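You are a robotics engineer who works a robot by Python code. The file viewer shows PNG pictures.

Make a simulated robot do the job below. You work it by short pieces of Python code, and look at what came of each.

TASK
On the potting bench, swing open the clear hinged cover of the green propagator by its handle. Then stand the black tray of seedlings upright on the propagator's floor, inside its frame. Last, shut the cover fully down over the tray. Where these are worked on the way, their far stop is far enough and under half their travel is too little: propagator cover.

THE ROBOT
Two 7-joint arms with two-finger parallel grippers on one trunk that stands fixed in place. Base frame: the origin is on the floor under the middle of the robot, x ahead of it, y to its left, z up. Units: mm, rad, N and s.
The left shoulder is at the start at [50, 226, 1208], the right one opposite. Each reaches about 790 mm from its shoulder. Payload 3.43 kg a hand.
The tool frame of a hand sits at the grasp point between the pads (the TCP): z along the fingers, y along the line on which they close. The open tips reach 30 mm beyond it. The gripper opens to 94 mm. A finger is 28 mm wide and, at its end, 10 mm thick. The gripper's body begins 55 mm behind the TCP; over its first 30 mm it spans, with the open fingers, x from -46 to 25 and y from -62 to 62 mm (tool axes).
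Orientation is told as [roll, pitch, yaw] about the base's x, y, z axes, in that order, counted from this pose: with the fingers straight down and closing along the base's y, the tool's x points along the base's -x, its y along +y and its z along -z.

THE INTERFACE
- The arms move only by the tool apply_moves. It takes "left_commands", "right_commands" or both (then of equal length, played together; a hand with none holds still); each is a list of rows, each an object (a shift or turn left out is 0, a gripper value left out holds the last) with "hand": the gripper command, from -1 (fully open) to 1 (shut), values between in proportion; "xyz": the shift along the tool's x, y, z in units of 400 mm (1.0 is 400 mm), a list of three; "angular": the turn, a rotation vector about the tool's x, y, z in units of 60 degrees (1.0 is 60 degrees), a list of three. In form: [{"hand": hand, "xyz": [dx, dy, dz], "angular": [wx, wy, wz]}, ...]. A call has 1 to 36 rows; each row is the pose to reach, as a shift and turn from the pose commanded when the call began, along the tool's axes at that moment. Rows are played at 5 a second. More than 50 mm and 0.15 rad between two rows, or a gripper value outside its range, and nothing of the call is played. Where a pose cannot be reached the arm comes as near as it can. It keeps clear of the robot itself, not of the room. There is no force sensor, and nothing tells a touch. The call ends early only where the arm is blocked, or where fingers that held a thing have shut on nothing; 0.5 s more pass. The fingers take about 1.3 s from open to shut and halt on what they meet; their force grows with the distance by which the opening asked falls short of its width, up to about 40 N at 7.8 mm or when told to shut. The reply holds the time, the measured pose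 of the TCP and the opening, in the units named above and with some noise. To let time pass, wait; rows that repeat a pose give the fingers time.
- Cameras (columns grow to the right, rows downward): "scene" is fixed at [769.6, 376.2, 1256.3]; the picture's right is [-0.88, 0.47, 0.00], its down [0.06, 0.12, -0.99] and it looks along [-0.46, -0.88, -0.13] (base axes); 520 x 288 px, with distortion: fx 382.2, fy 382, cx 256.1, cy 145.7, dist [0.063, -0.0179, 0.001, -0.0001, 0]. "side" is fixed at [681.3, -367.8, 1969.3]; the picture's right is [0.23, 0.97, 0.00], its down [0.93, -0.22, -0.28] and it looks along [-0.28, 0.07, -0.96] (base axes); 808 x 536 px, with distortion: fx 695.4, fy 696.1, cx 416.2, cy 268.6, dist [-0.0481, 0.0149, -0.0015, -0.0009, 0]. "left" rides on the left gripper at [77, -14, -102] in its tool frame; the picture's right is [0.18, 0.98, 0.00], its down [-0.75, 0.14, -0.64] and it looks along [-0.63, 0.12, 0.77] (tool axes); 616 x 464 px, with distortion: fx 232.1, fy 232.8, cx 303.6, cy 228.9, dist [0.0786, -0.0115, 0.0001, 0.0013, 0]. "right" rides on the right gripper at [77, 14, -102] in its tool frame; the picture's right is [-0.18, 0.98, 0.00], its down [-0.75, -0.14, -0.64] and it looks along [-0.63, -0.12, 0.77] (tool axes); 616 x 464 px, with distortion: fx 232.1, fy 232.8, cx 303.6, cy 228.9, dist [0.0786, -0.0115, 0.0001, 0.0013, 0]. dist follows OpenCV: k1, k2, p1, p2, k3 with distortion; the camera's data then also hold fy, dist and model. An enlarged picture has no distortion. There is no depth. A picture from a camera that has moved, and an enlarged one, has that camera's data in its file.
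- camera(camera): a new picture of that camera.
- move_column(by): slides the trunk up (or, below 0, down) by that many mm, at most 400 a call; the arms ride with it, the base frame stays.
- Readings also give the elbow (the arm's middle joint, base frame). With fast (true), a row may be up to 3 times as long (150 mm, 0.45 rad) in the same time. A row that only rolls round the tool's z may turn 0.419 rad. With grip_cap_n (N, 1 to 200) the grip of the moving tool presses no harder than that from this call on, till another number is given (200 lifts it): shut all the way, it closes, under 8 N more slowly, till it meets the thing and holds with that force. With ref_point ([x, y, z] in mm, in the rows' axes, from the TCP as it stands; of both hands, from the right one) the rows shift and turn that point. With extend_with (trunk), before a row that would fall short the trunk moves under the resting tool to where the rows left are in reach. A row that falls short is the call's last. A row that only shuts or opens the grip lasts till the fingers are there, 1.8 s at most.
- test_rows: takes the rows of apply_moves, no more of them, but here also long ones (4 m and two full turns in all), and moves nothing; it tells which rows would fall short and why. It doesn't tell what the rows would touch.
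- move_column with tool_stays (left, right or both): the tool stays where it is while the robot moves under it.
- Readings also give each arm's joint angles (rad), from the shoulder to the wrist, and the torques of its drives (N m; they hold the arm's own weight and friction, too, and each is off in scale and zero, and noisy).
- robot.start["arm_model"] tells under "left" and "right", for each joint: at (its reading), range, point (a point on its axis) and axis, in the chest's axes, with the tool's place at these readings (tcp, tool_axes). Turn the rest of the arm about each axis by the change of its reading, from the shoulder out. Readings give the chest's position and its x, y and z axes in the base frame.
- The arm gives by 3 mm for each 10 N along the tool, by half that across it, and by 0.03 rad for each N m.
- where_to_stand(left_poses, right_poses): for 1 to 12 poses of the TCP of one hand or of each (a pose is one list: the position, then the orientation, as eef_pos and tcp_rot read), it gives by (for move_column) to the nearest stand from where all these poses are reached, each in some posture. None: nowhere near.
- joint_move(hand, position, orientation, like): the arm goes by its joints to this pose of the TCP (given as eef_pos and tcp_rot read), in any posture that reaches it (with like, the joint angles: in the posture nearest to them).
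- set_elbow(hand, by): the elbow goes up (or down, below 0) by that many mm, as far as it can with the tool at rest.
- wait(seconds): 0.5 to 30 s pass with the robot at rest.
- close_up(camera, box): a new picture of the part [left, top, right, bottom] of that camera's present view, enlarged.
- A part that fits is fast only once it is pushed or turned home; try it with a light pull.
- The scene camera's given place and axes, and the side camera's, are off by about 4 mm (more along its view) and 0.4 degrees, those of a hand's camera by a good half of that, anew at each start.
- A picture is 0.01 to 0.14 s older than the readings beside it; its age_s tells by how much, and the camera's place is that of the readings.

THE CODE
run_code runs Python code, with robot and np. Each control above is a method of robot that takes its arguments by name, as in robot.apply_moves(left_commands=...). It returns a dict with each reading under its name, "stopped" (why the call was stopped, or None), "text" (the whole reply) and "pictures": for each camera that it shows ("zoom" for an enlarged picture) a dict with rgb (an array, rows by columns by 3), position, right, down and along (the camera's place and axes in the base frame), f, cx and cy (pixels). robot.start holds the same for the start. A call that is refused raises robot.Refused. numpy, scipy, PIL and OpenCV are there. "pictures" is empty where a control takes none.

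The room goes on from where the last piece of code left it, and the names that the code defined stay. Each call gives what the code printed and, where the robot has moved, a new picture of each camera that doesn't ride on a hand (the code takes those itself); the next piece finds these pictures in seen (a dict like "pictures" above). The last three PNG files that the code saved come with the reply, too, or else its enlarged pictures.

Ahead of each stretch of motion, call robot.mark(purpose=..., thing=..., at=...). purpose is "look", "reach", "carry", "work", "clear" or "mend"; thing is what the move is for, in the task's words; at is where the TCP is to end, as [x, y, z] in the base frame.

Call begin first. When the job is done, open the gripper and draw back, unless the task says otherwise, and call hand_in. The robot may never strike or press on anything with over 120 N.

Request:
begin()

```text
The code runs in /workdir/runs/start0.
clock: 0.0
left_eef_pos: [342.9, -44.8, 1330.8]
left_tcp_rot: [0.001, -0.001, 0.0]
left_gripper_width: 94.2
left_joint angles: [2.253, 0.042, -1.377, 1.258, -0.946, 1.939, -1.735]
left_joint torques: [10.88, 2.49, 4.68, -3.82, -0.13, 0.19, 0.0]
left_elbow: [283.5, 221.3, 1404.4]
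right_eef_pos: [280.6, -299.1, 1311.5]
right_tcp_rot: [-0.001, 0.0, 0.0]
right_gripper_width: 93.9
right_joint angles: [0.052, 2.217, 0.635, 1.897, -0.693, 1.871, -2.47]
right_joint torques: [4.67, 9.21, 2.31, -4.6, 0.09, 0.01, -0.05]
right_elbow: [57.6, -460.7, 1401.4]
trunk travel left (down, up): [-235.0, 31.0]
chest position: [-0.4, 0.3, 1207.2]
chest axes: [[1.0, 0.0, 0.0], [0.0, 1.0, 0.0], [0.0, 0.0, 1.0]]
at 0 s; pictures: scene, side
```

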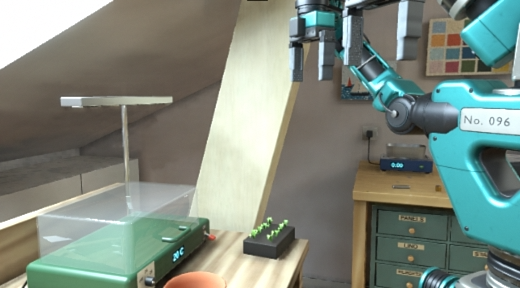

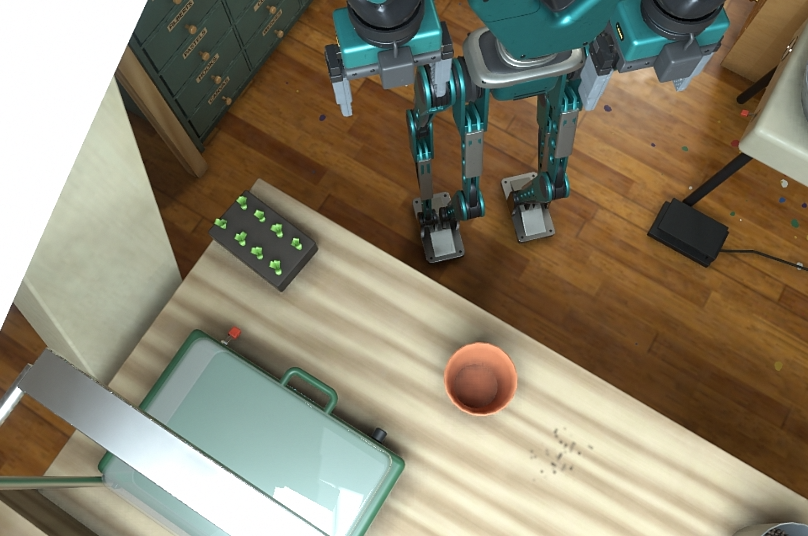

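```python
from PIL import Image
import json
print(robot.start.keys())
print(robot.start['arm_model'])
for k,p in robot.start['pictures'].items():
    print(k,{a:(b if a!='rgb' else b.shape) for a,b in p.items()})
def sv(p,name,s=1):
    im=Image.fromarray(np.asarray(p['rgb']).astype('uint8'))
    if s!=1: im=im.resize((int(im.width*s),int(im.height*s)),Image.LANCZOS)
    im.save(name)
z1=robot.close_up(camera='scene',box=[0,80,320,288])['pictures']['zoom']
z2=robot.close_up(camera='side',box=[0,280,440,536])['pictures']['zoom']
z3=robot.close_up(camera='side',box=[190,170,340,310])['pictures']['zoom']
for z in (z1,z2,z3): print({a:(b if a!='rgb' else b.shape) for a,b in z.items()})
sv(z1,'z1.png');sv(z2,'z2.png');sv(z3,'z3.png')
```

```text
dict_keys(['stopped', 'text', 'clock', 'left_eef_pos', 'left_tcp_rot', 'left_gripper_width', 'left_joint angles', 'left_joint torques', 'left_elbow', 'right_eef_pos', 'right_tcp_rot', 'right_gripper_width', 'right_joint angles', 'right_joint torques', 'right_elbow', 'trunk travel left (down, up)', 'chest position', 'chest axes', 'pictures', 'arm_model'])
{'left': {'at': [2.25374, 0.04154, -1.37672, 1.25803, -0.94527, 1.93924, -1.73451], 'range': [[-1.15192, 2.96706], [-0.40143, 2.56563], [-2.56563, 2.56563], [0.03491, 2.51327], [-2.86234, 2.86234], [-2.00713, 2.00713], [-3.00197, 3.00197]], 'point': [[50.0, 161.2, 0.0], [50.0, 225.6, 0.0], [120.6, 229.4, 57.5], [283.7, 218.6, 195.0], [313.3, 138.9, 239.9], [343.9, -45.1, 312.0], [343.9, -45.1, 257.0]], 'axis': [[0.0, -1.0, 0.0], [-0.631, 0.0, 0.7758], [-0.7751, -0.0415, -0.6305], [0.6254, -0.1927, -0.7562], [-0.1527, 0.9201, -0.3607], [0.9865, 0.1637, -0.0001], [0.0, 0.0006, 1.0]], 'slides': [False, False, False, False, False, False, False], 'tcp': [343.9, -45.2, 122.0], 'tool_axes':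 [[-1.0, -0.0007, 0.0], [-0.0007, 1.0, -0.0006], [0.0, -0.0006, -1.0]]}, 'right': {'at': [0.05288, 2.21709, 0.63513, 1.89735, -0.69324, 1.87047, -2.46964], 'range': [[-1.15192, 2.96706], [-0.40143, 2.56563], [-2.56563, 2.56563], [0.03491, 2.51327], [-2.86234, 2.86234], [-2.00713, 2.00713], [-3.00197, 3.00197]], 'point': [[50.0, -161.2, 0.0], [50.0, -225.6, 0.0], [47.1, -298.4, 54.8], [55.9, -461.0, 193.0], [130.7, -417.9, 235.5], [280.2, -299.1, 294.5], [280.2, -299.1, 239.5]], 'axis': [[0.0, -1.0, 0.0], [-0.9986, 0.0, -0.0528], [-0.0318, -0.7983, 0.6014], [-0.6264, 0.4848, 0.6104], [0.7479, 0.5945, 0.2953], [-0.6222, 0.7829, -0.0002], [0.0002, 0.0, -1.0]], 'slides': [False, False, False, False, False, False, False], 'tcp': [280.3, -299.1, 104.5], 'tool_axes': [[-1.0, 0.0004, -0.0002], [0.0004, 1.0, 0.0], [0.0002, 0.0, -1.0]]}}
scene {'position': array([ 769.6,  376.2, 1256.3]), 'right': array([-0.8832,  0.4689,  0.    ]), 'down': array([ 0.0617,  0.1161, -0.9913]), 'along': array([-0.4648, -0.8756, -0.1315]), 'f': 382.2, 'cx': 256.1, 'cy': 145.7, 'fy': 382.0, 'dist': array([ 0.063 , -0.0179,  0.001 , -0.0001,  0.    ]), 'model': 'radial', 'age_s': 0.109, 'rgb': (288, 520, 3)}
right {'position': array([ 203.2, -285.9, 1414.6]), 'right': array([ 0.1833,  0.983 , -0.001 ]), 'down': array([ 0.7541, -0.14  ,  0.6418]), 'along': array([ 0.6308, -0.1184, -0.7669]), 'f': 232.1, 'cx': 303.6, 'cy': 228.9, 'fy': 232.8, 'dist': array([ 0.0786, -0.0115,  0.0001,  0.0013,  0.    ]), 'model': 'radial', 'age_s': 0.045, 'rgb': (464, 616, 3)}
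left {'position': array([ 267.2,  -58.8, 1432. ]), 'right': array([-0.1836,  0.983 , -0.0011]), 'down': array([0.7539, 0.1415, 0.6415]), 'along': array([ 0.6308,  0.117 , -0.7671]), 'f': 232.1, 'cx': 303.6, 'cy': 228.9, 'fy': 232.8, 'dist': array([ 0.0786, -0.0115,  0.0001,  0.0013,  0.    ]), 'model': 'radial', 'age_s': 0.022, 'rgb': (464, 616, 3)}
side {'position': array([ 681.3, -367.8, 1969.3]), 'right': array([0.2312, 0.9729, 0.    ]), 'down': array([ 0.933 , -0.2217, -0.2834]), 'along': array([-0.2757,  0.0655, -0.959 ]), 'f': 695.4, 'cx': 416.2, 'cy': 268.6, 'fy': 696.1, 'dist': array([-0.0481,  0.0149, -0.0015, -0.0009,  0.    ]), 'model': 'radial', 'age_s': 0.113, 'rgb': (536, 808, 3)}
{'position': array([ 769.6,  376.2, 1256.3]), 'right': array([-0.8832,  0.4689,  0.    ]), 'down': array([ 0.0617,  0.1161, -0.9913]), 'along': array([-0.4648, -0.8756, -0.1315]), 'f': 535.2, 'cx': 364.5, 'cy': 91.6, 'age_s': 0.109, 'rgb': (289, 520, 3)}
{'position': array([ 681.3, -367.8, 1969.3]), 'right': array([0.2312, 0.9729, 0.    ]), 'down': array([ 0.933 , -0.2217, -0.2834]), 'along': array([-0.2757,  0.0655, -0.959 ]), 'f': 1251.4, 'cx': 764.5, 'cy': 28.4, 'age_s': 0.113, 'rgb': (539, 808, 3)}
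{'position': array([ 681.3, -367.8, 1969.3]), 'right': array([0.2312, 0.9729, 0.    ]), 'down': array([ 0.933 , -0.2217, -0.2834]), 'along': array([-0.2757,  0.0655, -0.959 ]), 'f': 2665.0, 'cx': 985.2, 'cy': 378.8, 'age_s': 0.113, 'rgb': (539, 808, 3)}
at 0 s; pictures: z1.png, z2.png, z3.png
```

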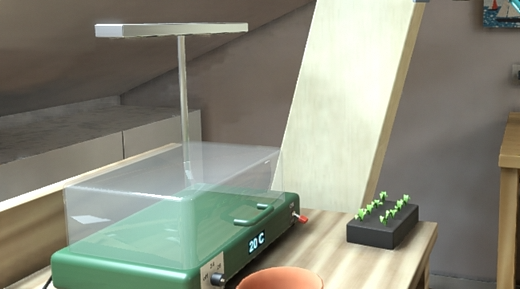

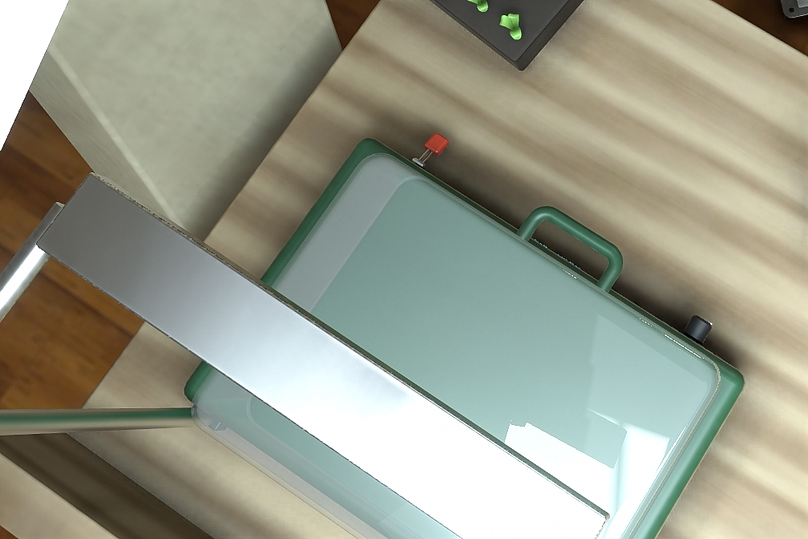

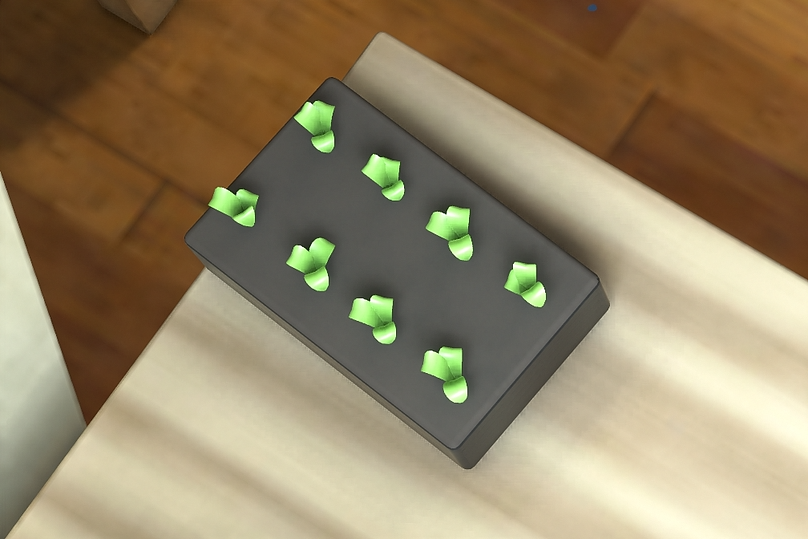

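```python
L0=robot.camera(camera='left')['pictures']['left']; R0=robot.camera(camera='right')['pictures']['right']
sv(L0,'l.png',2);sv(R0,'r.png',2)
z4=robot.close_up(camera='scene',box=[120,170,240,288])['pictures']['zoom']; sv(z4,'z4.png',2)
```

```text
at 0 s; pictures: l.png, r.png, z4.png
```

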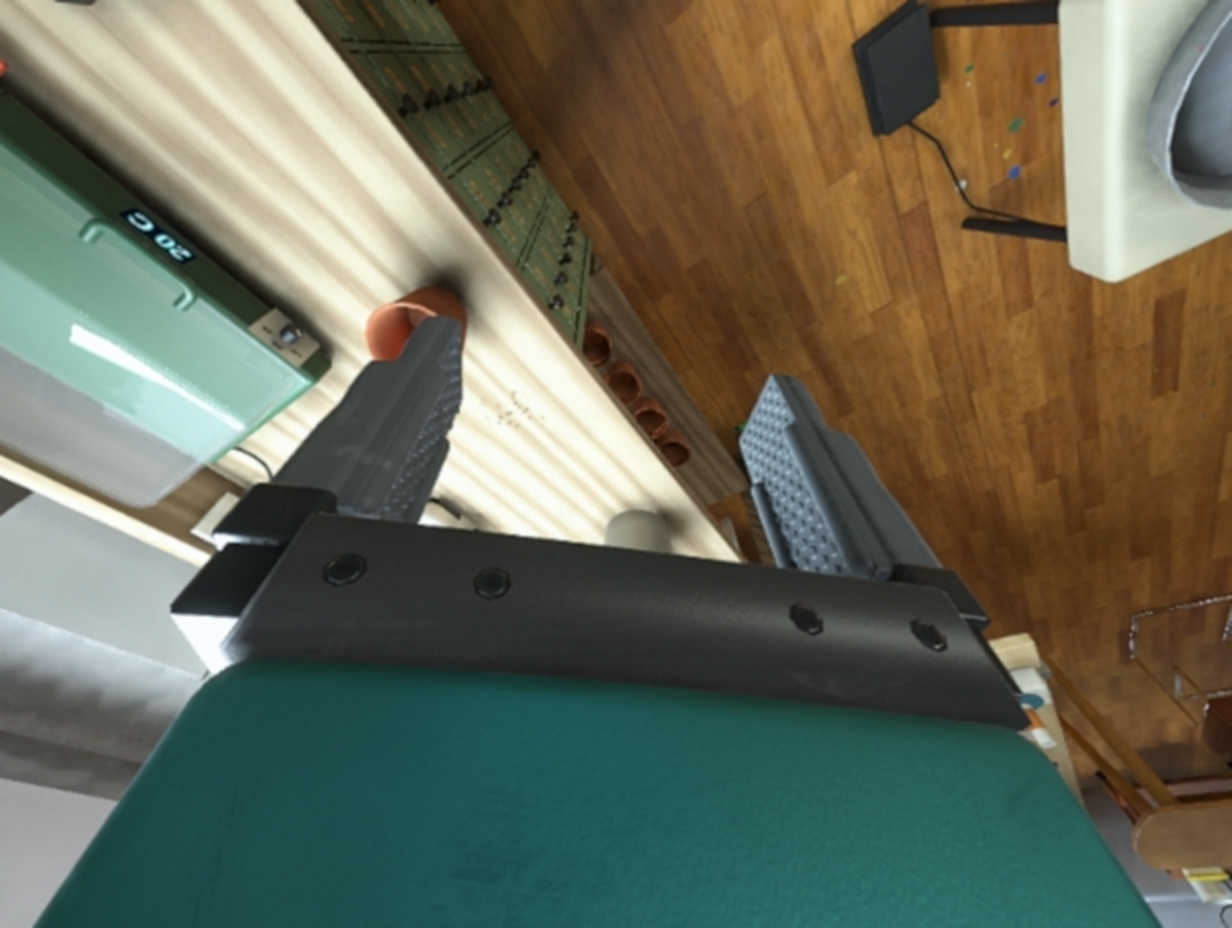

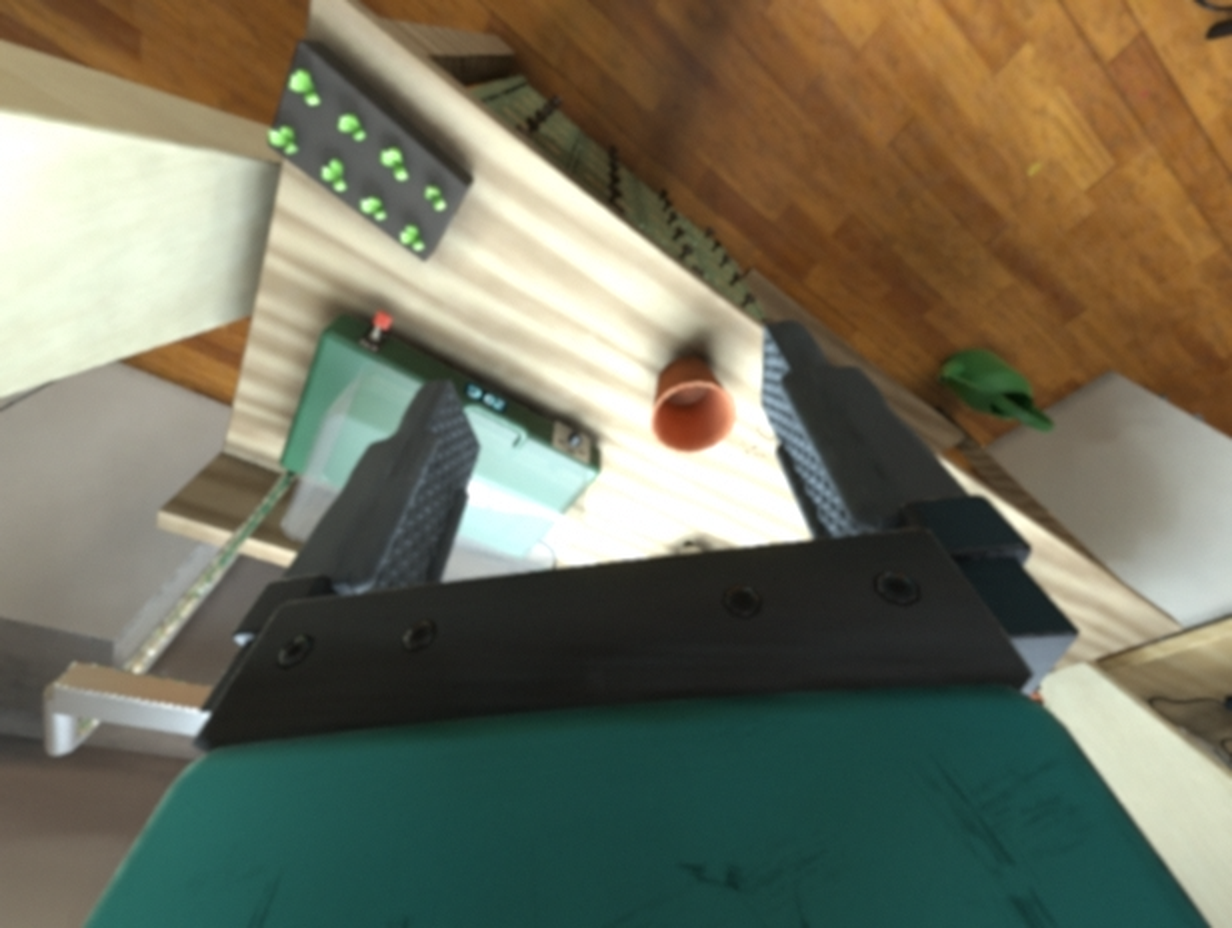

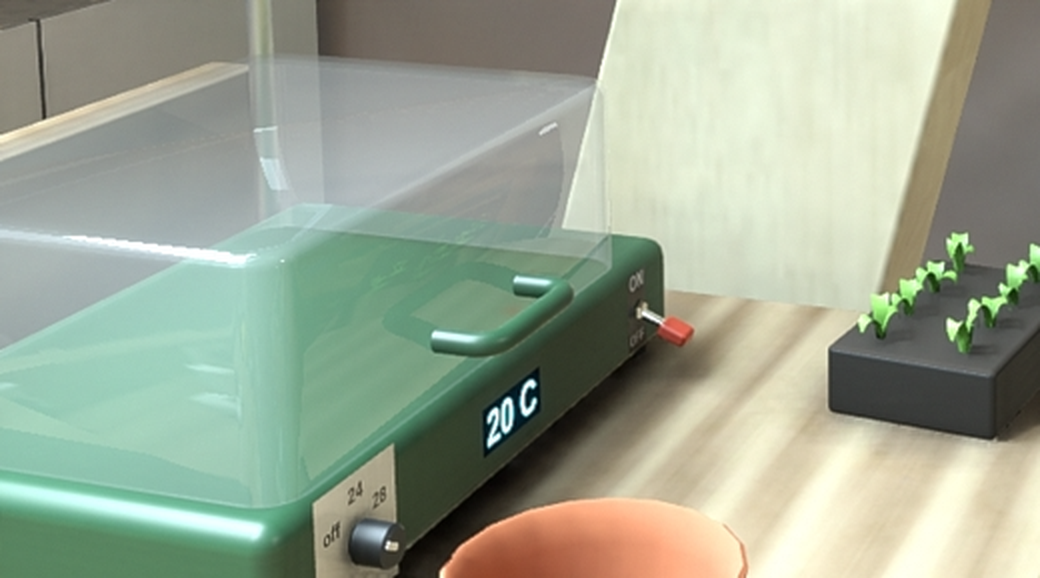

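```python
import cv2
from scipy.spatial.transform import Rotation as Rot
np.set_printoptions(precision=1,suppress=True)
def ray(p,uv):
    f=p['f'];fy=p.get('fy',f)
    if 'dist' in p and p['dist'] is not None:
        K=np.array([[f,0,p['cx']],[0,fy,p['cy']],[0,0,1]])
        x,y=cv2.undistortPoints(np.array([[uv]],float),K,np.array(p['dist'],float)).ravel()
    else: x=(uv[0]-p['cx'])/f;y=(uv[1]-p['cy'])/fy
    d=np.array(p['along'])+x*np.array(p['right'])+y*np.array(p['down'])
    return np.array(p['position'],float),d/np.linalg.norm(d)
def proj(p,P):
    P=np.atleast_2d(P).astype(float)-np.array(p['position'])
    C=np.stack([P@np.array(p['right']),P@np.array(p['down']),P@np.array(p['along'])],1)
    f=p['f'];fy=p.get('fy',f)
    K=np.array([[f,0,p['cx']],[0,fy,p['cy']],[0,0,1]])
    d=np.array(p['dist'],float) if p.get('dist') is not None else np.zeros(5)
    return cv2.projectPoints(C,np.zeros(3),np.zeros(3),K,d)[0].reshape(-1,2)
def tri(*obs):
    A=np.zeros((3,3));b=np.zeros(3);rs=[ray(p,uv) for p,uv in obs]
    for o,d in rs:
        M=np.eye(3)-np.outer(d,d);A+=M;b+=M@o
    X=np.linalg.solve(A,b)
    return X,np.array([np.linalg.norm(np.cross(X-o,d)) for o,d in rs])
def onz(p,uv,z):
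    o,d=ray(p,uv);return o+d*(z-o[2])/d[2]
def cu(cam,box,name,s=1):
    z=robot.close_up(camera=cam,box=box)['pictures']['zoom'];sv(z,name,s);print(name,z['rgb'].shape,z['f']);return z
S0=robot.start['pictures']['scene'];D0=robot.start['pictures']['side']
z5=cu('side',[200,310,410,460],'z5.png',1.5)
z6=cu('left',[0,60,190,220],'z6.png',2)
z7=cu('scene',[10,160,150,288],'z7.png',2)
```

```text
z5.png (539, 808, 3) 2470.7
z6.png (462, 616, 3) 703.3
z7.png (289, 520, 3) 872.2
at 0 s; pictures: z5.png, z6.png, z7.png
```

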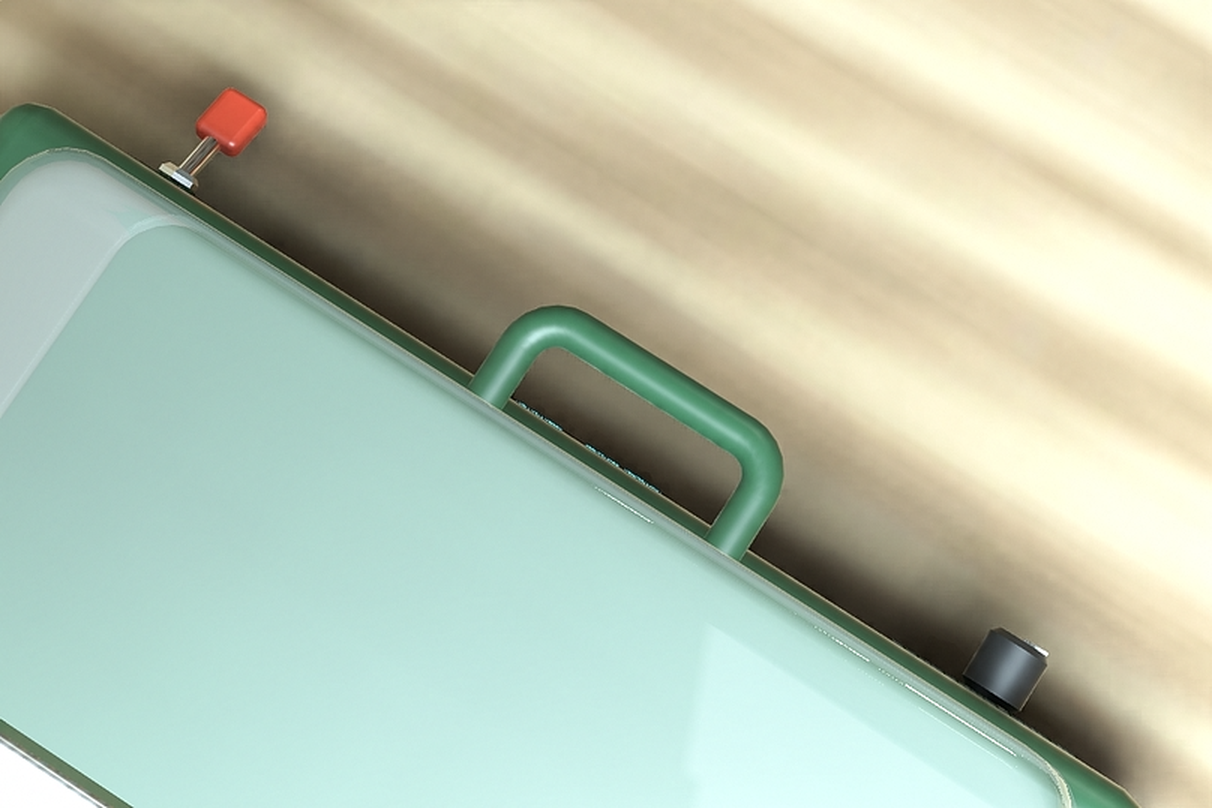

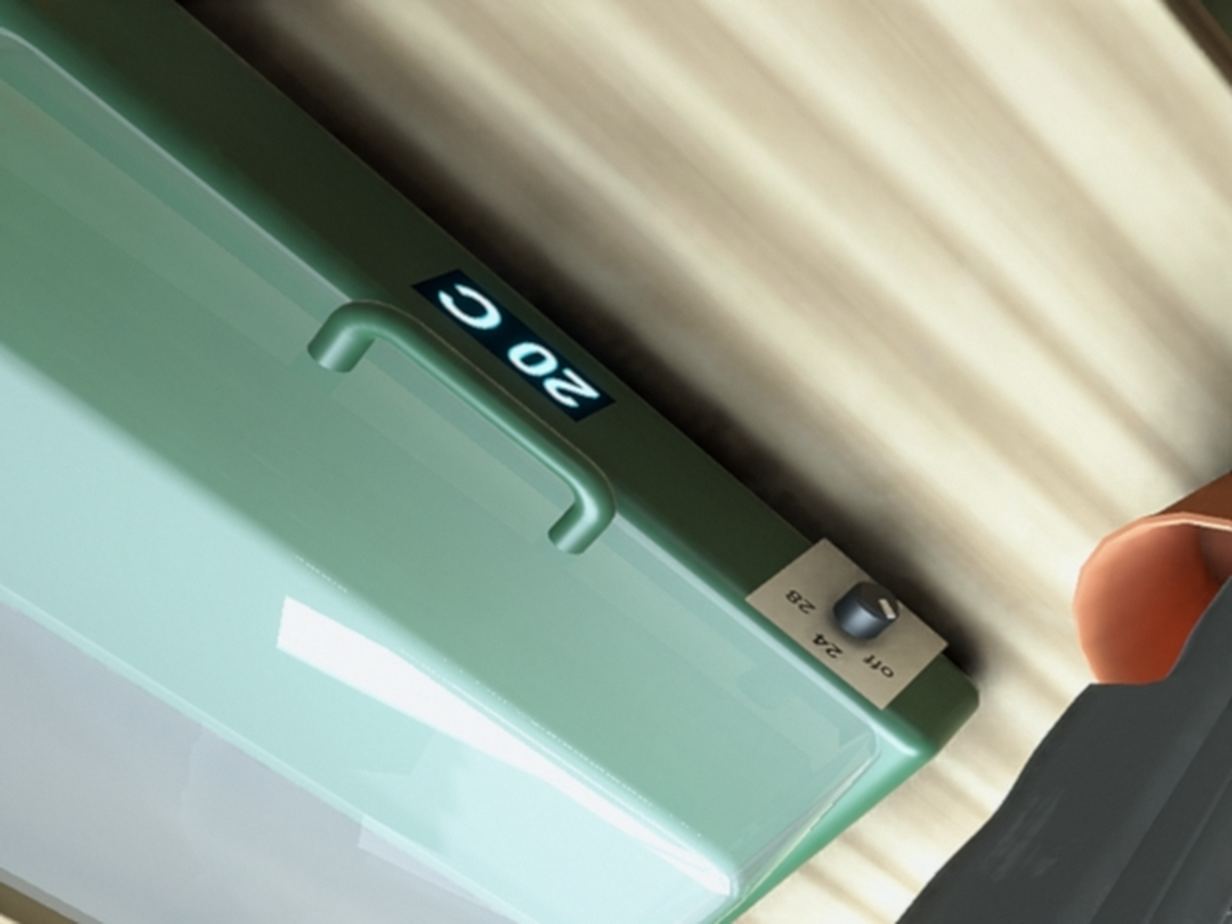

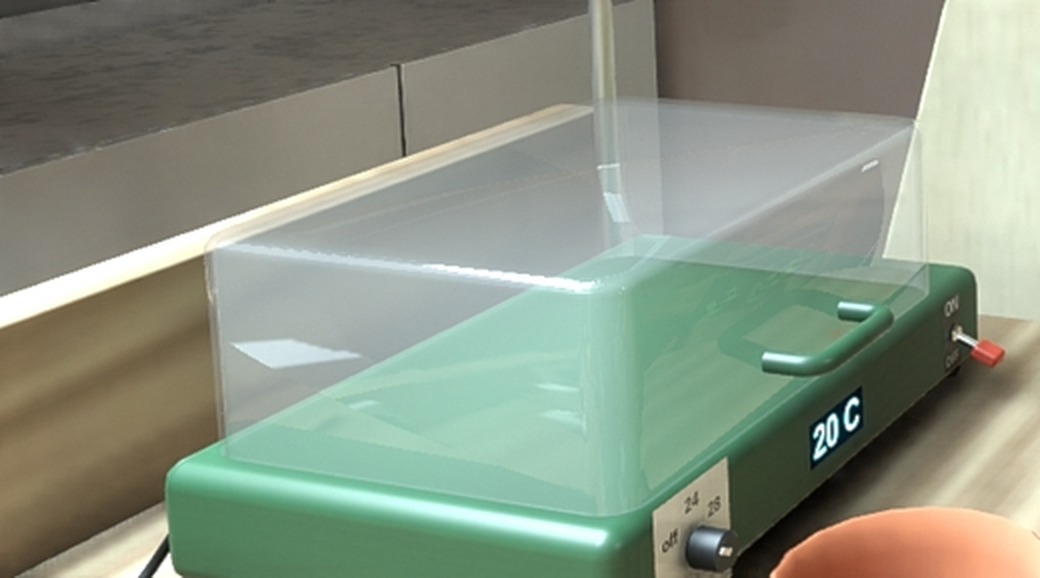

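```python
h=lambda u,v:((u+.5)/2-.5,(v+.5)/2-.5)
g=lambda u,v:((u+.5)/1.5-.5,(v+.5)/1.5-.5)
pts={
'hrootA':[(z4,h(516,285)),(z5,g(487,395)),(z6,h(330,358))],
'hrootB':[(z4,h(436,341)),(z5,g(724,548)),(z6,h(566,541))],
'switch':[(z4,h(677,331)),(z5,g(232,121)),(R0,h(382,322))],
'knob':[(z4,h(393,545)),(z5,g(1020,642)),(z6,h(873,603))],
'dispTL':[(z4,h(483,410)),(z6,h(578,421))],
'dispTR':[(z4,h(539,368)),(z6,h(413,286))],
'dispBL':[(z4,h(484,456)),(z6,h(615,402))],
'dispBR':[(z4,h(540,411)),(z6,h(457,269))],
'labTL':[(z4,h(313,502)),(z6,h(882,709))],
'labTR':[(z4,h(394,443)),(z6,h(745,599))],
'tray_near_x_top':[(z1,(347,224)),(z3,(456,449)),(R0,h(424,258))],
'tray_near_front_top':[(z1,(393,231)),(z3,(598,277)),(R0,h(468,184))],
'tray_near_x_bot':[(z1,(347,242)),(z3,(469,468))],
'tray_near_front_bot':[(z1,(393,249)),(z3,(609,305))],
'tray_far_front_top':[(z1,(418,205)),(z3,(332,78)),(R0,h(303,39))],
'bench corner':[(z1,(437,222)),(z3,(382,32))],
'lampA':[(z1,(247,24)),(z2,(92,174))],
'lampB':[(z1,(124,24)),(z2,(609,517))],
}
P={}
for k,o in pts.items():
    P[k],e=tri(*o);print(k,P[k],e)
```

```text
hrootA [ 507.  -531.6  924.2] [2.8 2.9 2.7]
hrootB [ 563.1 -475.1  924.2] [3.1 3.4 2.5]
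switch [ 394.6 -604.6  857.1] [4.4 3.9 1.6]
knob [ 602.7 -402.7  865.1] [3.3 3.6 2.3]
dispTL [ 535.1 -485.9  881.7] [1.6 1.6]
dispTR [ 494.2 -528.3  880.4] [1.3 1.3]
dispBL [ 535.4 -486.6  858.4] [1.3 1.3]
dispBR [ 494.1 -529.1  857. ] [1.1 1.1]
labTL [ 633.8 -388.2  898.9] [1.4 1.4]
labTR [ 590.7 -431.3  898.6] [1. 1.]
tray_near_x_top [ 335.2 -520.5  862.5] [3.7 5.7 2.6]
tray_near_front_top [ 275.5 -445.1  864.7] [2.6 4.  1.9]
tray_near_x_bot [ 336.6 -520.3  827.7] [3.9 3.9]
tray_near_front_bot [ 277.4 -445.   830.5] [3.9 3.9]
tray_far_front_top [ 155.5 -542.2  864.6] [3.  4.4 2.1]
bench corner [ 121.4 -522.1  828.3] [3.8 3.8]
lampA [ 466.2 -718.  1248.8] [3.5 3.5]
lampB [ 716.7 -462.6 1251.8] [4.8 4.8]
at 0 s; pictures: none, as the robot has not moved
```

```python
z8=cu('side',[60,420,240,536],'z8.png',1.5)
z9=cu('right',[60,130,260,300],'z9.png',2)
z10=cu('left',[0,150,170,300],'z10.png',2)
```

```text
z8.png (539, 808, 3) 3031.4
z9.png (462, 616, 3) 640.6
z10.png (462, 616, 3) 737.6
at 0 s; pictures: z8.png, z9.png, z10.png
```

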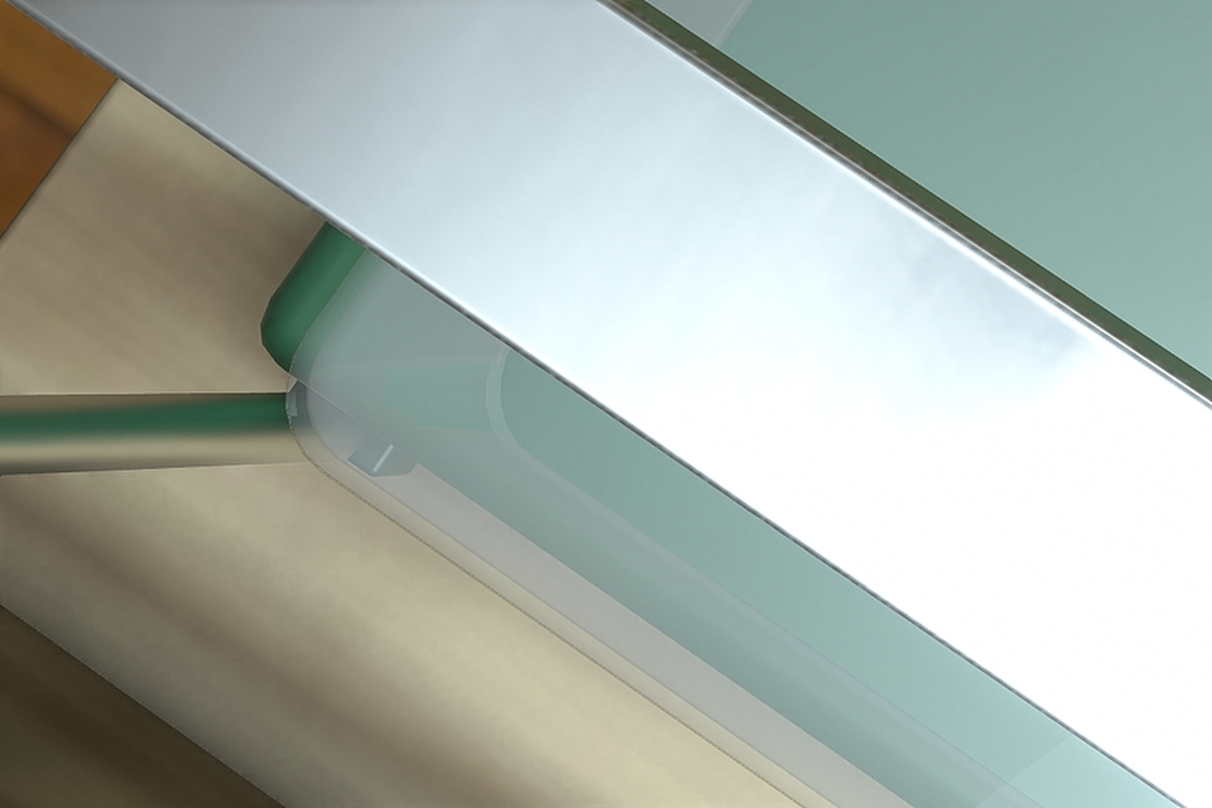

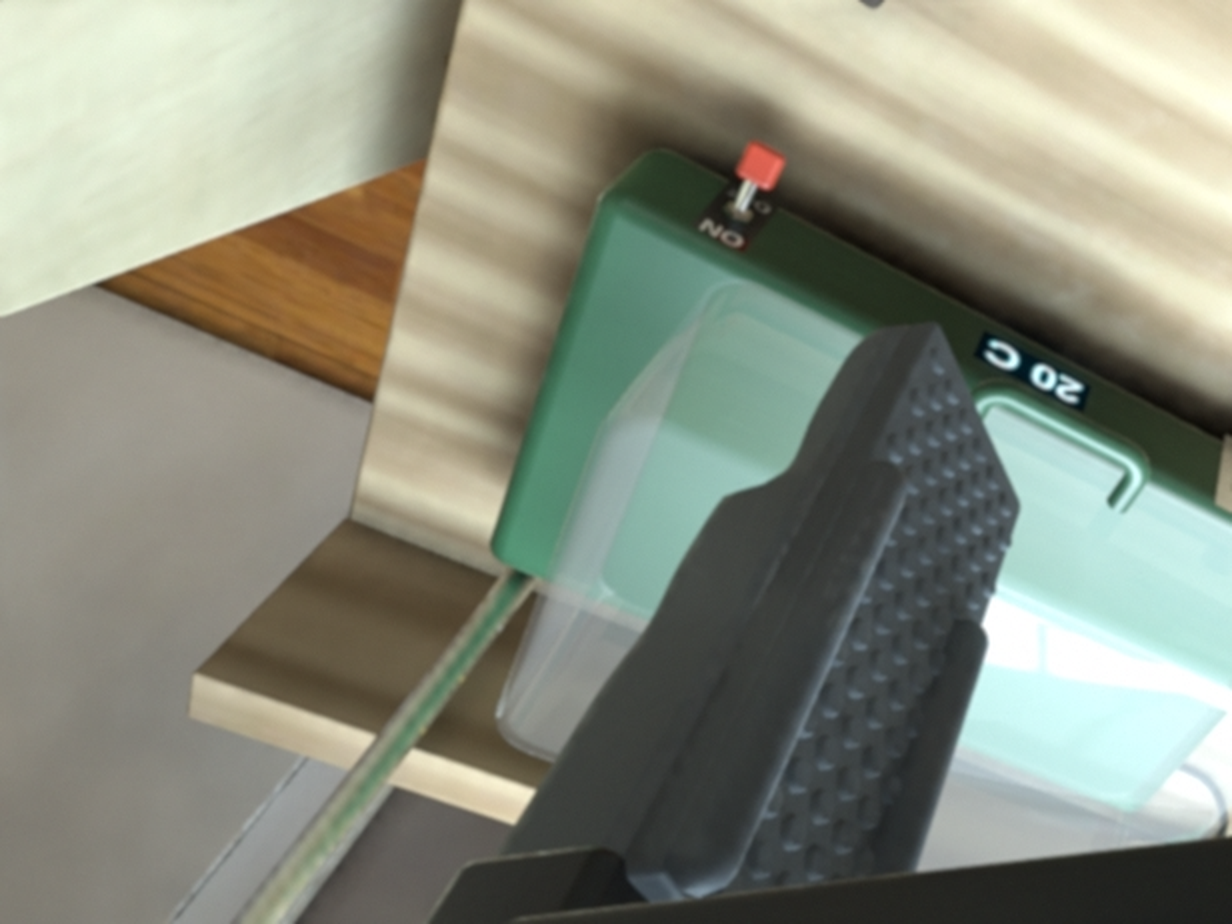

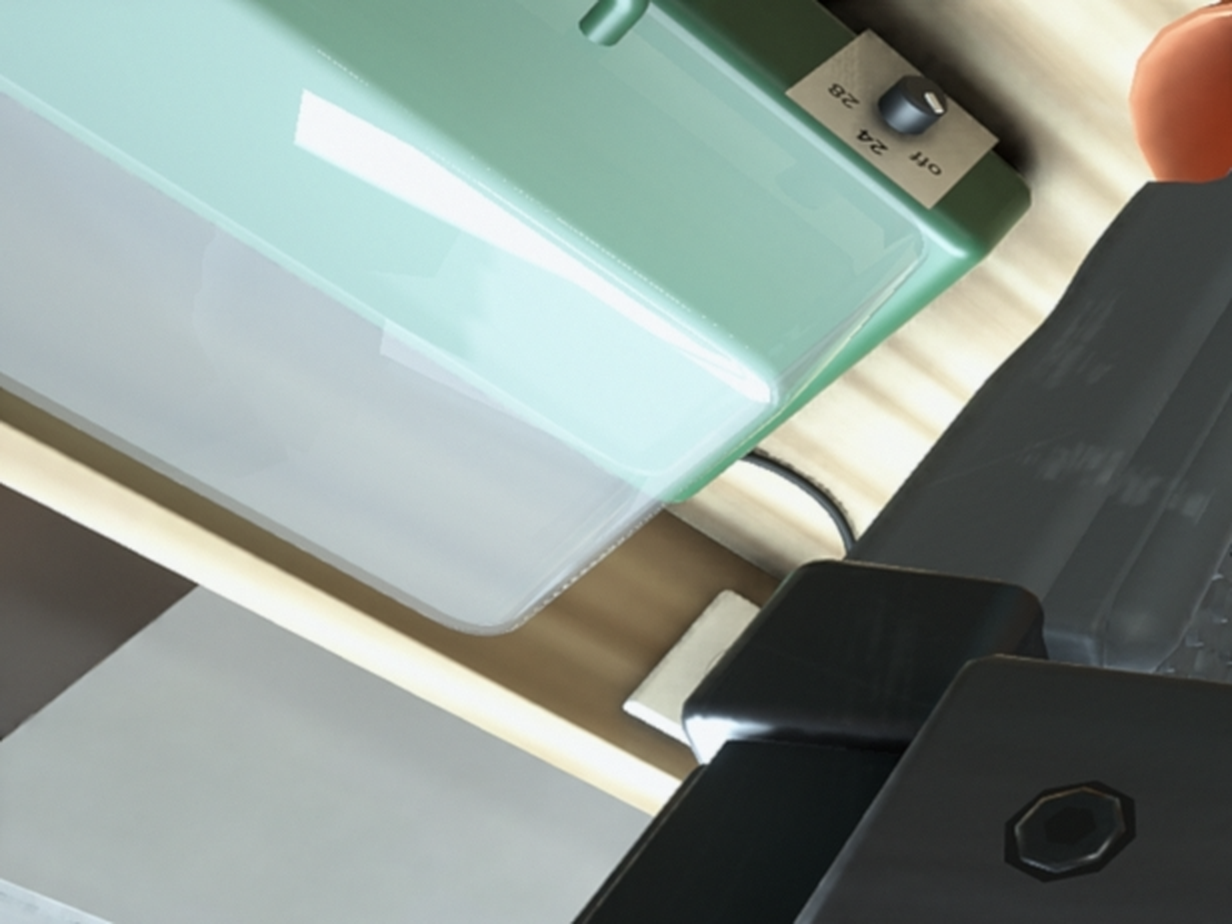

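```python
from scipy.optimize import least_squares
pts['switch']=[(z4,h(677,331)),(z5,g(232,121)),(z9,h(761,166))]
pts['dispTL'].append((z9,h(1081,412)));pts['dispTR'].append((z9,h(973,359)))
pts['dispBL'].append((z9,h(1093,386)));pts['dispBR'].append((z9,h(986,331)))
pts['hrootB'].append((z9,h(1117,504)))
pts['tray_far_back_top']=[(z3,(185,240)),(R0,h(268,137))]
pts['bench corner'].append((z3,(382,32)));pts['bench corner'].pop()
def camname(p):
    for k,q in robot.start['pictures'].items():
        if np.linalg.norm(np.array(q['position'])-np.array(p['position']))<10: return k
names=['scene','side','left','right']
def adj(p,c):
    q=dict(p);R=Rot.from_rotvec(c[3:]).as_matrix()
    q['position']=np.array(p['position'])+c[:3]
    for a in('right','down','along'):q[a]=R@np.array(p[a])
    return q
keys=list(pts)
X0=np.array([tri(*pts[k])[0] for k in keys])
def res(x):
    C=x[:24].reshape(4,6);X=x[24:].reshape(-1,3);r=[]
    for i,n in enumerate(names):
        s=1 if i<2 else .6
        r+=list(C[i,:3]/(3*s))+list(C[i,3:]/(np.radians(.3)*s))
    for k,Xk in zip(keys,X):
        for p,uv in pts[k]:
            o,d=ray(adj(p,C[names.index(camname(p))]),uv)
            s=2.0 if (p is R0 or p is z1) else .8
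            r+=list(np.cross(Xk-o,d)/s)
    return np.array(r)
sol=least_squares(res,np.r_[np.zeros(24),X0.ravel()],x_scale=np.r_[np.tile([1,1,1,.002,.002,.002],4),np.ones(X0.size)])
CC=dict(zip(names,sol.x[:24].reshape(4,6)))
for n in names:print(n,CC[n][:3],np.round(np.degrees(CC[n][3:]),2).tolist())
A=lambda p:adj(p,CC[camname(p)])
for k in keys:
    P[k],e=tri(*[(A(p),uv) for p,uv in pts[k]]);print(k,P[k],e)
# front top edge of the base, heading
a=onz(A(z5),g(70,121),890);b=onz(A(z5),g(1100,777),890);print(a,b,np.degrees(np.arctan2(*(b-a)[[1,0]])))
```

```text
scene [1.  0.9 0.1] [0.02, 0.02, 0.04]
side [-1.8  0.1  0.2] [0.09, 0.13, -0.26]
left [-0.  -1.1  0.7] [-0.18, -0.02, -0.0]
right [ 0.3  0.7 -0.8] [0.1, 0.06, 0.11]
hrootA [ 505.7 -530.7  926.4] [1.  1.  0.2]
hrootB [ 561.8 -474.7  925.9] [0.3 0.4 0.3 0.2]
switch [ 393.2 -601.1  857.7] [0.5 0.4 0.5]
knob [ 601.5 -402.5  866.7] [0.6 0.1 0.7]
dispTL [ 536.  -492.   879.5] [0.5 1.1 0.7]
dispTR [ 495.4 -533.6  879.1] [0.5 0.7 1.3]
dispBL [ 536.1 -490.8  856.7] [0.5 0.2 0.6]
dispBR [ 495.  -533.3  855.8] [0.2 0.5 0.4]
labTL [ 635.2 -392.2  897.4] [0.3 0.3]
labTR [ 591.8 -435.6  897.2] [0.1 0.1]
tray_near_x_top [ 334.2 -517.7  863.9] [1.4 2.  2.1]
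tray_near_front_top [ 274.7 -442.5  866.3] [1.2 0.3 1.5]
tray_near_x_bot [ 335.  -517.9  828.7] [0.3 0.3]
tray_near_front_bot [ 276.1 -442.6  831.7] [0.4 0.4]
tray_far_front_top [ 155.1 -539.   866.7] [1.  0.7 1.6]
bench corner [ 120.3 -519.1  830. ] [0.1 0.1]
lampA [ 464.7 -716.4 1249.2] [0. 0.]
lampB [ 715.6 -461.9 1251.5] [2. 2.]
tray_far_back_top [ 209.8 -618.5  853. ] [0.2 0.2]
[ 390.2 -641.3  890. ] [ 644.5 -388.   890. ] 44.89161383867278
at 0 s; pictures: none, as the robot has not moved
```

```python
from PIL import ImageDraw
ang=np.radians(45.0)
V=np.array([np.cos(ang),np.sin(ang),0]);U=np.array([V[1],-V[0],0]);Z=np.array([0,0,1.])
O=(P['hrootA']+P['hrootB'])/2;O[2]=0
W=lambda u,v,z:O+u*U+v*V+z*Z
loc=lambda X:np.array([(X-O)@U,(X-O)@V,X[2]])
for k in keys:print(k,loc(P[k]))
print('bar',[loc(onz(A(z5),g(*uv),926)) for uv in[(595,316),(755,418),(572,353),(732,453)]])
print('cover bottom z7',[loc(onz(A(z7),h(*uv),898)) for uv in[(221,456),(400,488),(620,516),(650,507),(928,295)]])
print('cover bottom z10',[loc(onz(A(z10),h(*uv),898)) for uv in[(924,240),(760,95),(620,470),(650,475),(100,150),(680,500)]])
print('z8',[loc(onz(A(z8),g(*uv),898)) for uv in[(520,450),(488,400),(800,650),(415,465),(910,807),(262,335),(326,225)]])
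print('z9',[loc(onz(A(z9),h(*uv),898)) for uv in[(735,282),(840,338),(705,300),(600,590),(495,550),(600,200),(560,585)]])
print('bench back',[loc(onz(A(z9),h(*uv),830)) for uv in[(352,518),(465,0)]],loc(onz(A(z8),g(0,603),830)))
print('pot',[loc(onz(A(D0),uv,930)) for uv in[(481,379),(444,379),(517,379)]], loc(tri((A(D0),(481,379)),(A(R0),h(693,415)))[0]))
def box(u0,u1,v0,v1,za,zb):
    c=[(u0,v0),(u1,v0),(u1,v1),(u0,v1)];L=[]
    for i in range(4):
        a,b=c[i],c[(i+1)%4]
        L+=[(W(*a,za),W(*b,za)),(W(*a,zb),W(*b,zb)),(W(*a,za),W(*a,zb))]
    return L
def over(p,L,name,s=2,col='red'):
    im=Image.fromarray(np.asarray(p['rgb']).astype('uint8'));im=im.resize((int(im.width*s),int(im.height*s)),Image.LANCZOS);d=ImageDraw.Draw(im)
    for a,b in L:
        q=(proj(p,np.linspace(a,b,10))+.5)*s-.5;d.line([tuple(x) for x in q],fill=col)
    im.save(name)
L=box(0,200,-150,150,898,1005)
over(A(z7),L,'a.png');over(A(z2),L,'b.png',1.5);over(A(z10),L,'c.png')
```

```text
hrootA [ -0.  -39.6 926.4]
hrootB [  0.   39.6 925.9]
switch [ -29.9 -169.   857.7]
knob [-23.  118.7 866.7]
dispTL [ -6.    9.1 879.5]
dispTR [ -5.3 -49.  879.1]
dispBL [ -6.8  10.1 856.7]
dispBR [ -5.8 -49.1 855.8]
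labTL [ -6.4 149.9 897.4]
labTR [ -6.4  88.5 897.2]
tray_near_x_top [-130.5 -151.7  863.9]
tray_near_front_top [-225.8 -140.6  866.3]
tray_near_x_bot [-129.8 -151.3  828.7]
tray_near_front_bot [-224.7 -139.7  831.7]
tray_far_front_top [-242.1 -293.4  866.7]
bench corner [-280.8 -304.   830. ]
lampA [ 102.3 -200.  1249.2]
lampB [  99.7  157.4 1251.5]
tray_far_back_top [-147.2 -311.   853. ]
bar [array([-35. , -26.9, 926. ]), array([-34.6,  27.3, 926. ]), array([-23. , -26.5, 926. ]), array([-23.2,  27.1, 926. ])]
cover bottom z7 [array([225.8, 161.8, 898. ]), array([118.4, 165. , 898. ]), array([  4.4, 159.3, 898. ]), array([ -3.2, 147.7, 898. ]), array([   1.3, -149.7,  898. ])]
cover bottom z10 [array([  7.9, 157.3, 898. ]), array([  2. ,  83.5, 898. ]), array([239.2, 149.4, 898. ]), array([230.6, 159. , 898. ]), array([243. , -52.7, 898. ]), array([234.3, 175.2, 898. ])]
z8 [array([ 237.7, -146.8,  898. ]), array([ 232.9, -159.6,  898. ]), array([239. , -67.5, 898. ]), array([ 252.5, -165. ,  898. ]), array([252.5, -27.2, 898. ]), array([ 248.4, -212. ,  898. ]), array([ 221.9, -214.8,  898. ])]
z9 [array([   5.6, -154.4,  898. ]), array([   7.1, -105.3,  898. ]), array([  22.4, -162.8,  898. ]), array([ 234.6, -157.5,  898. ]), array([ 236.3, -210.4,  898. ]), array([  -1.1, -214.3,  898. ]), array([ 243. , -176.2,  898. ])]
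bench back [array([ 339.6, -301.7,  830. ]), array([ -14.3, -304.4,  830. ])] [ 343.8 -252.4  830. ]
pot [array([-161.3,  210. ,  930. ]), array([-132.6,  162.8,  930. ]), array([-189.3,  256. ,  930. ])] [-164.6  210.   908.8]
at 0 s; pictures: a.png, b.png, c.png
```

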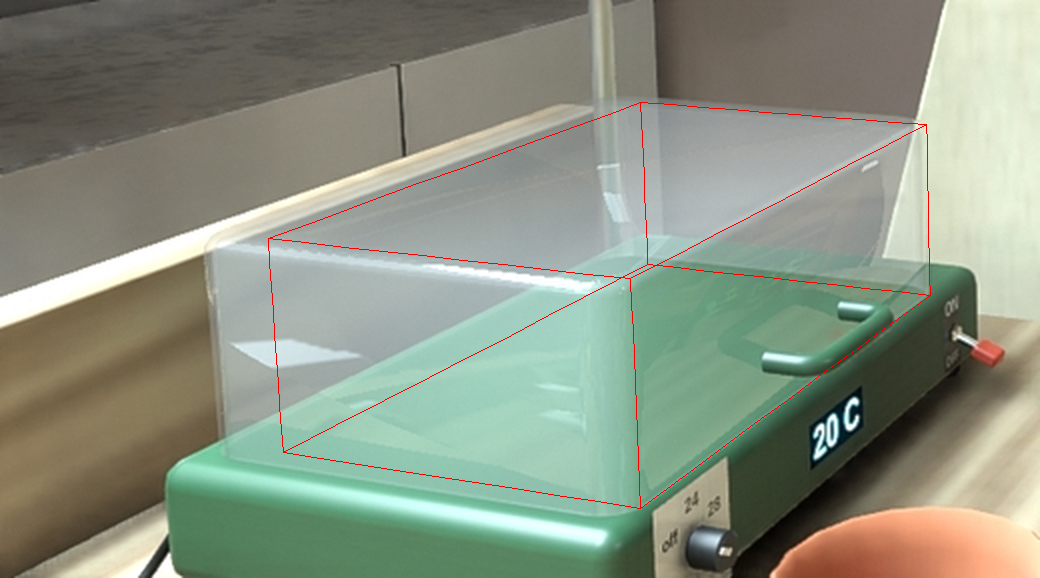

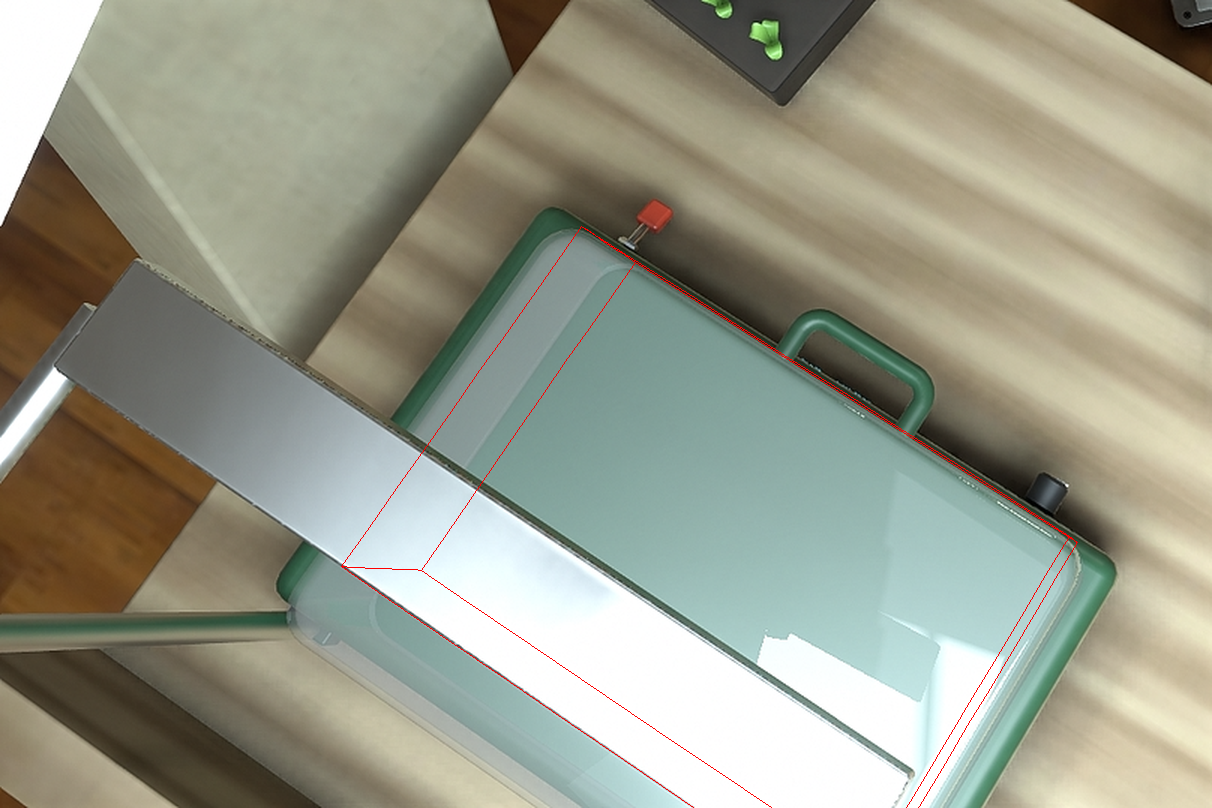

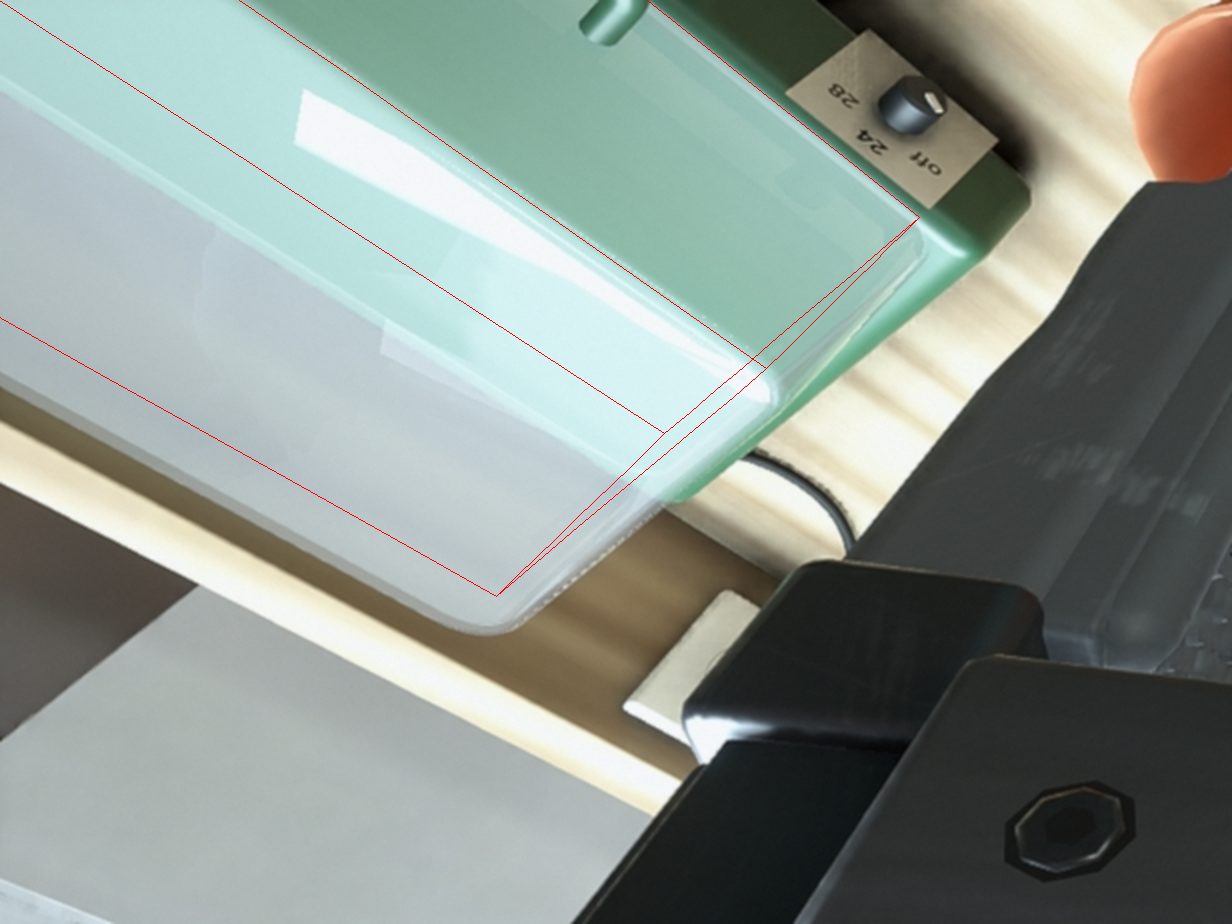

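```python
z11=cu('scene',[225,210,315,265],'z11.png',2)
z12=cu('right',[120,0,260,140],'z12.png',2)
z13=cu('scene',[20,225,150,288],'z13.png',2.4)
```

```text
z11.png (289, 520, 3) 2026.2
z12.png (462, 616, 3) 820.9
z13.png (289, 520, 3) 1577.0
at 0 s; pictures: z11.png, z12.png, z13.png
```

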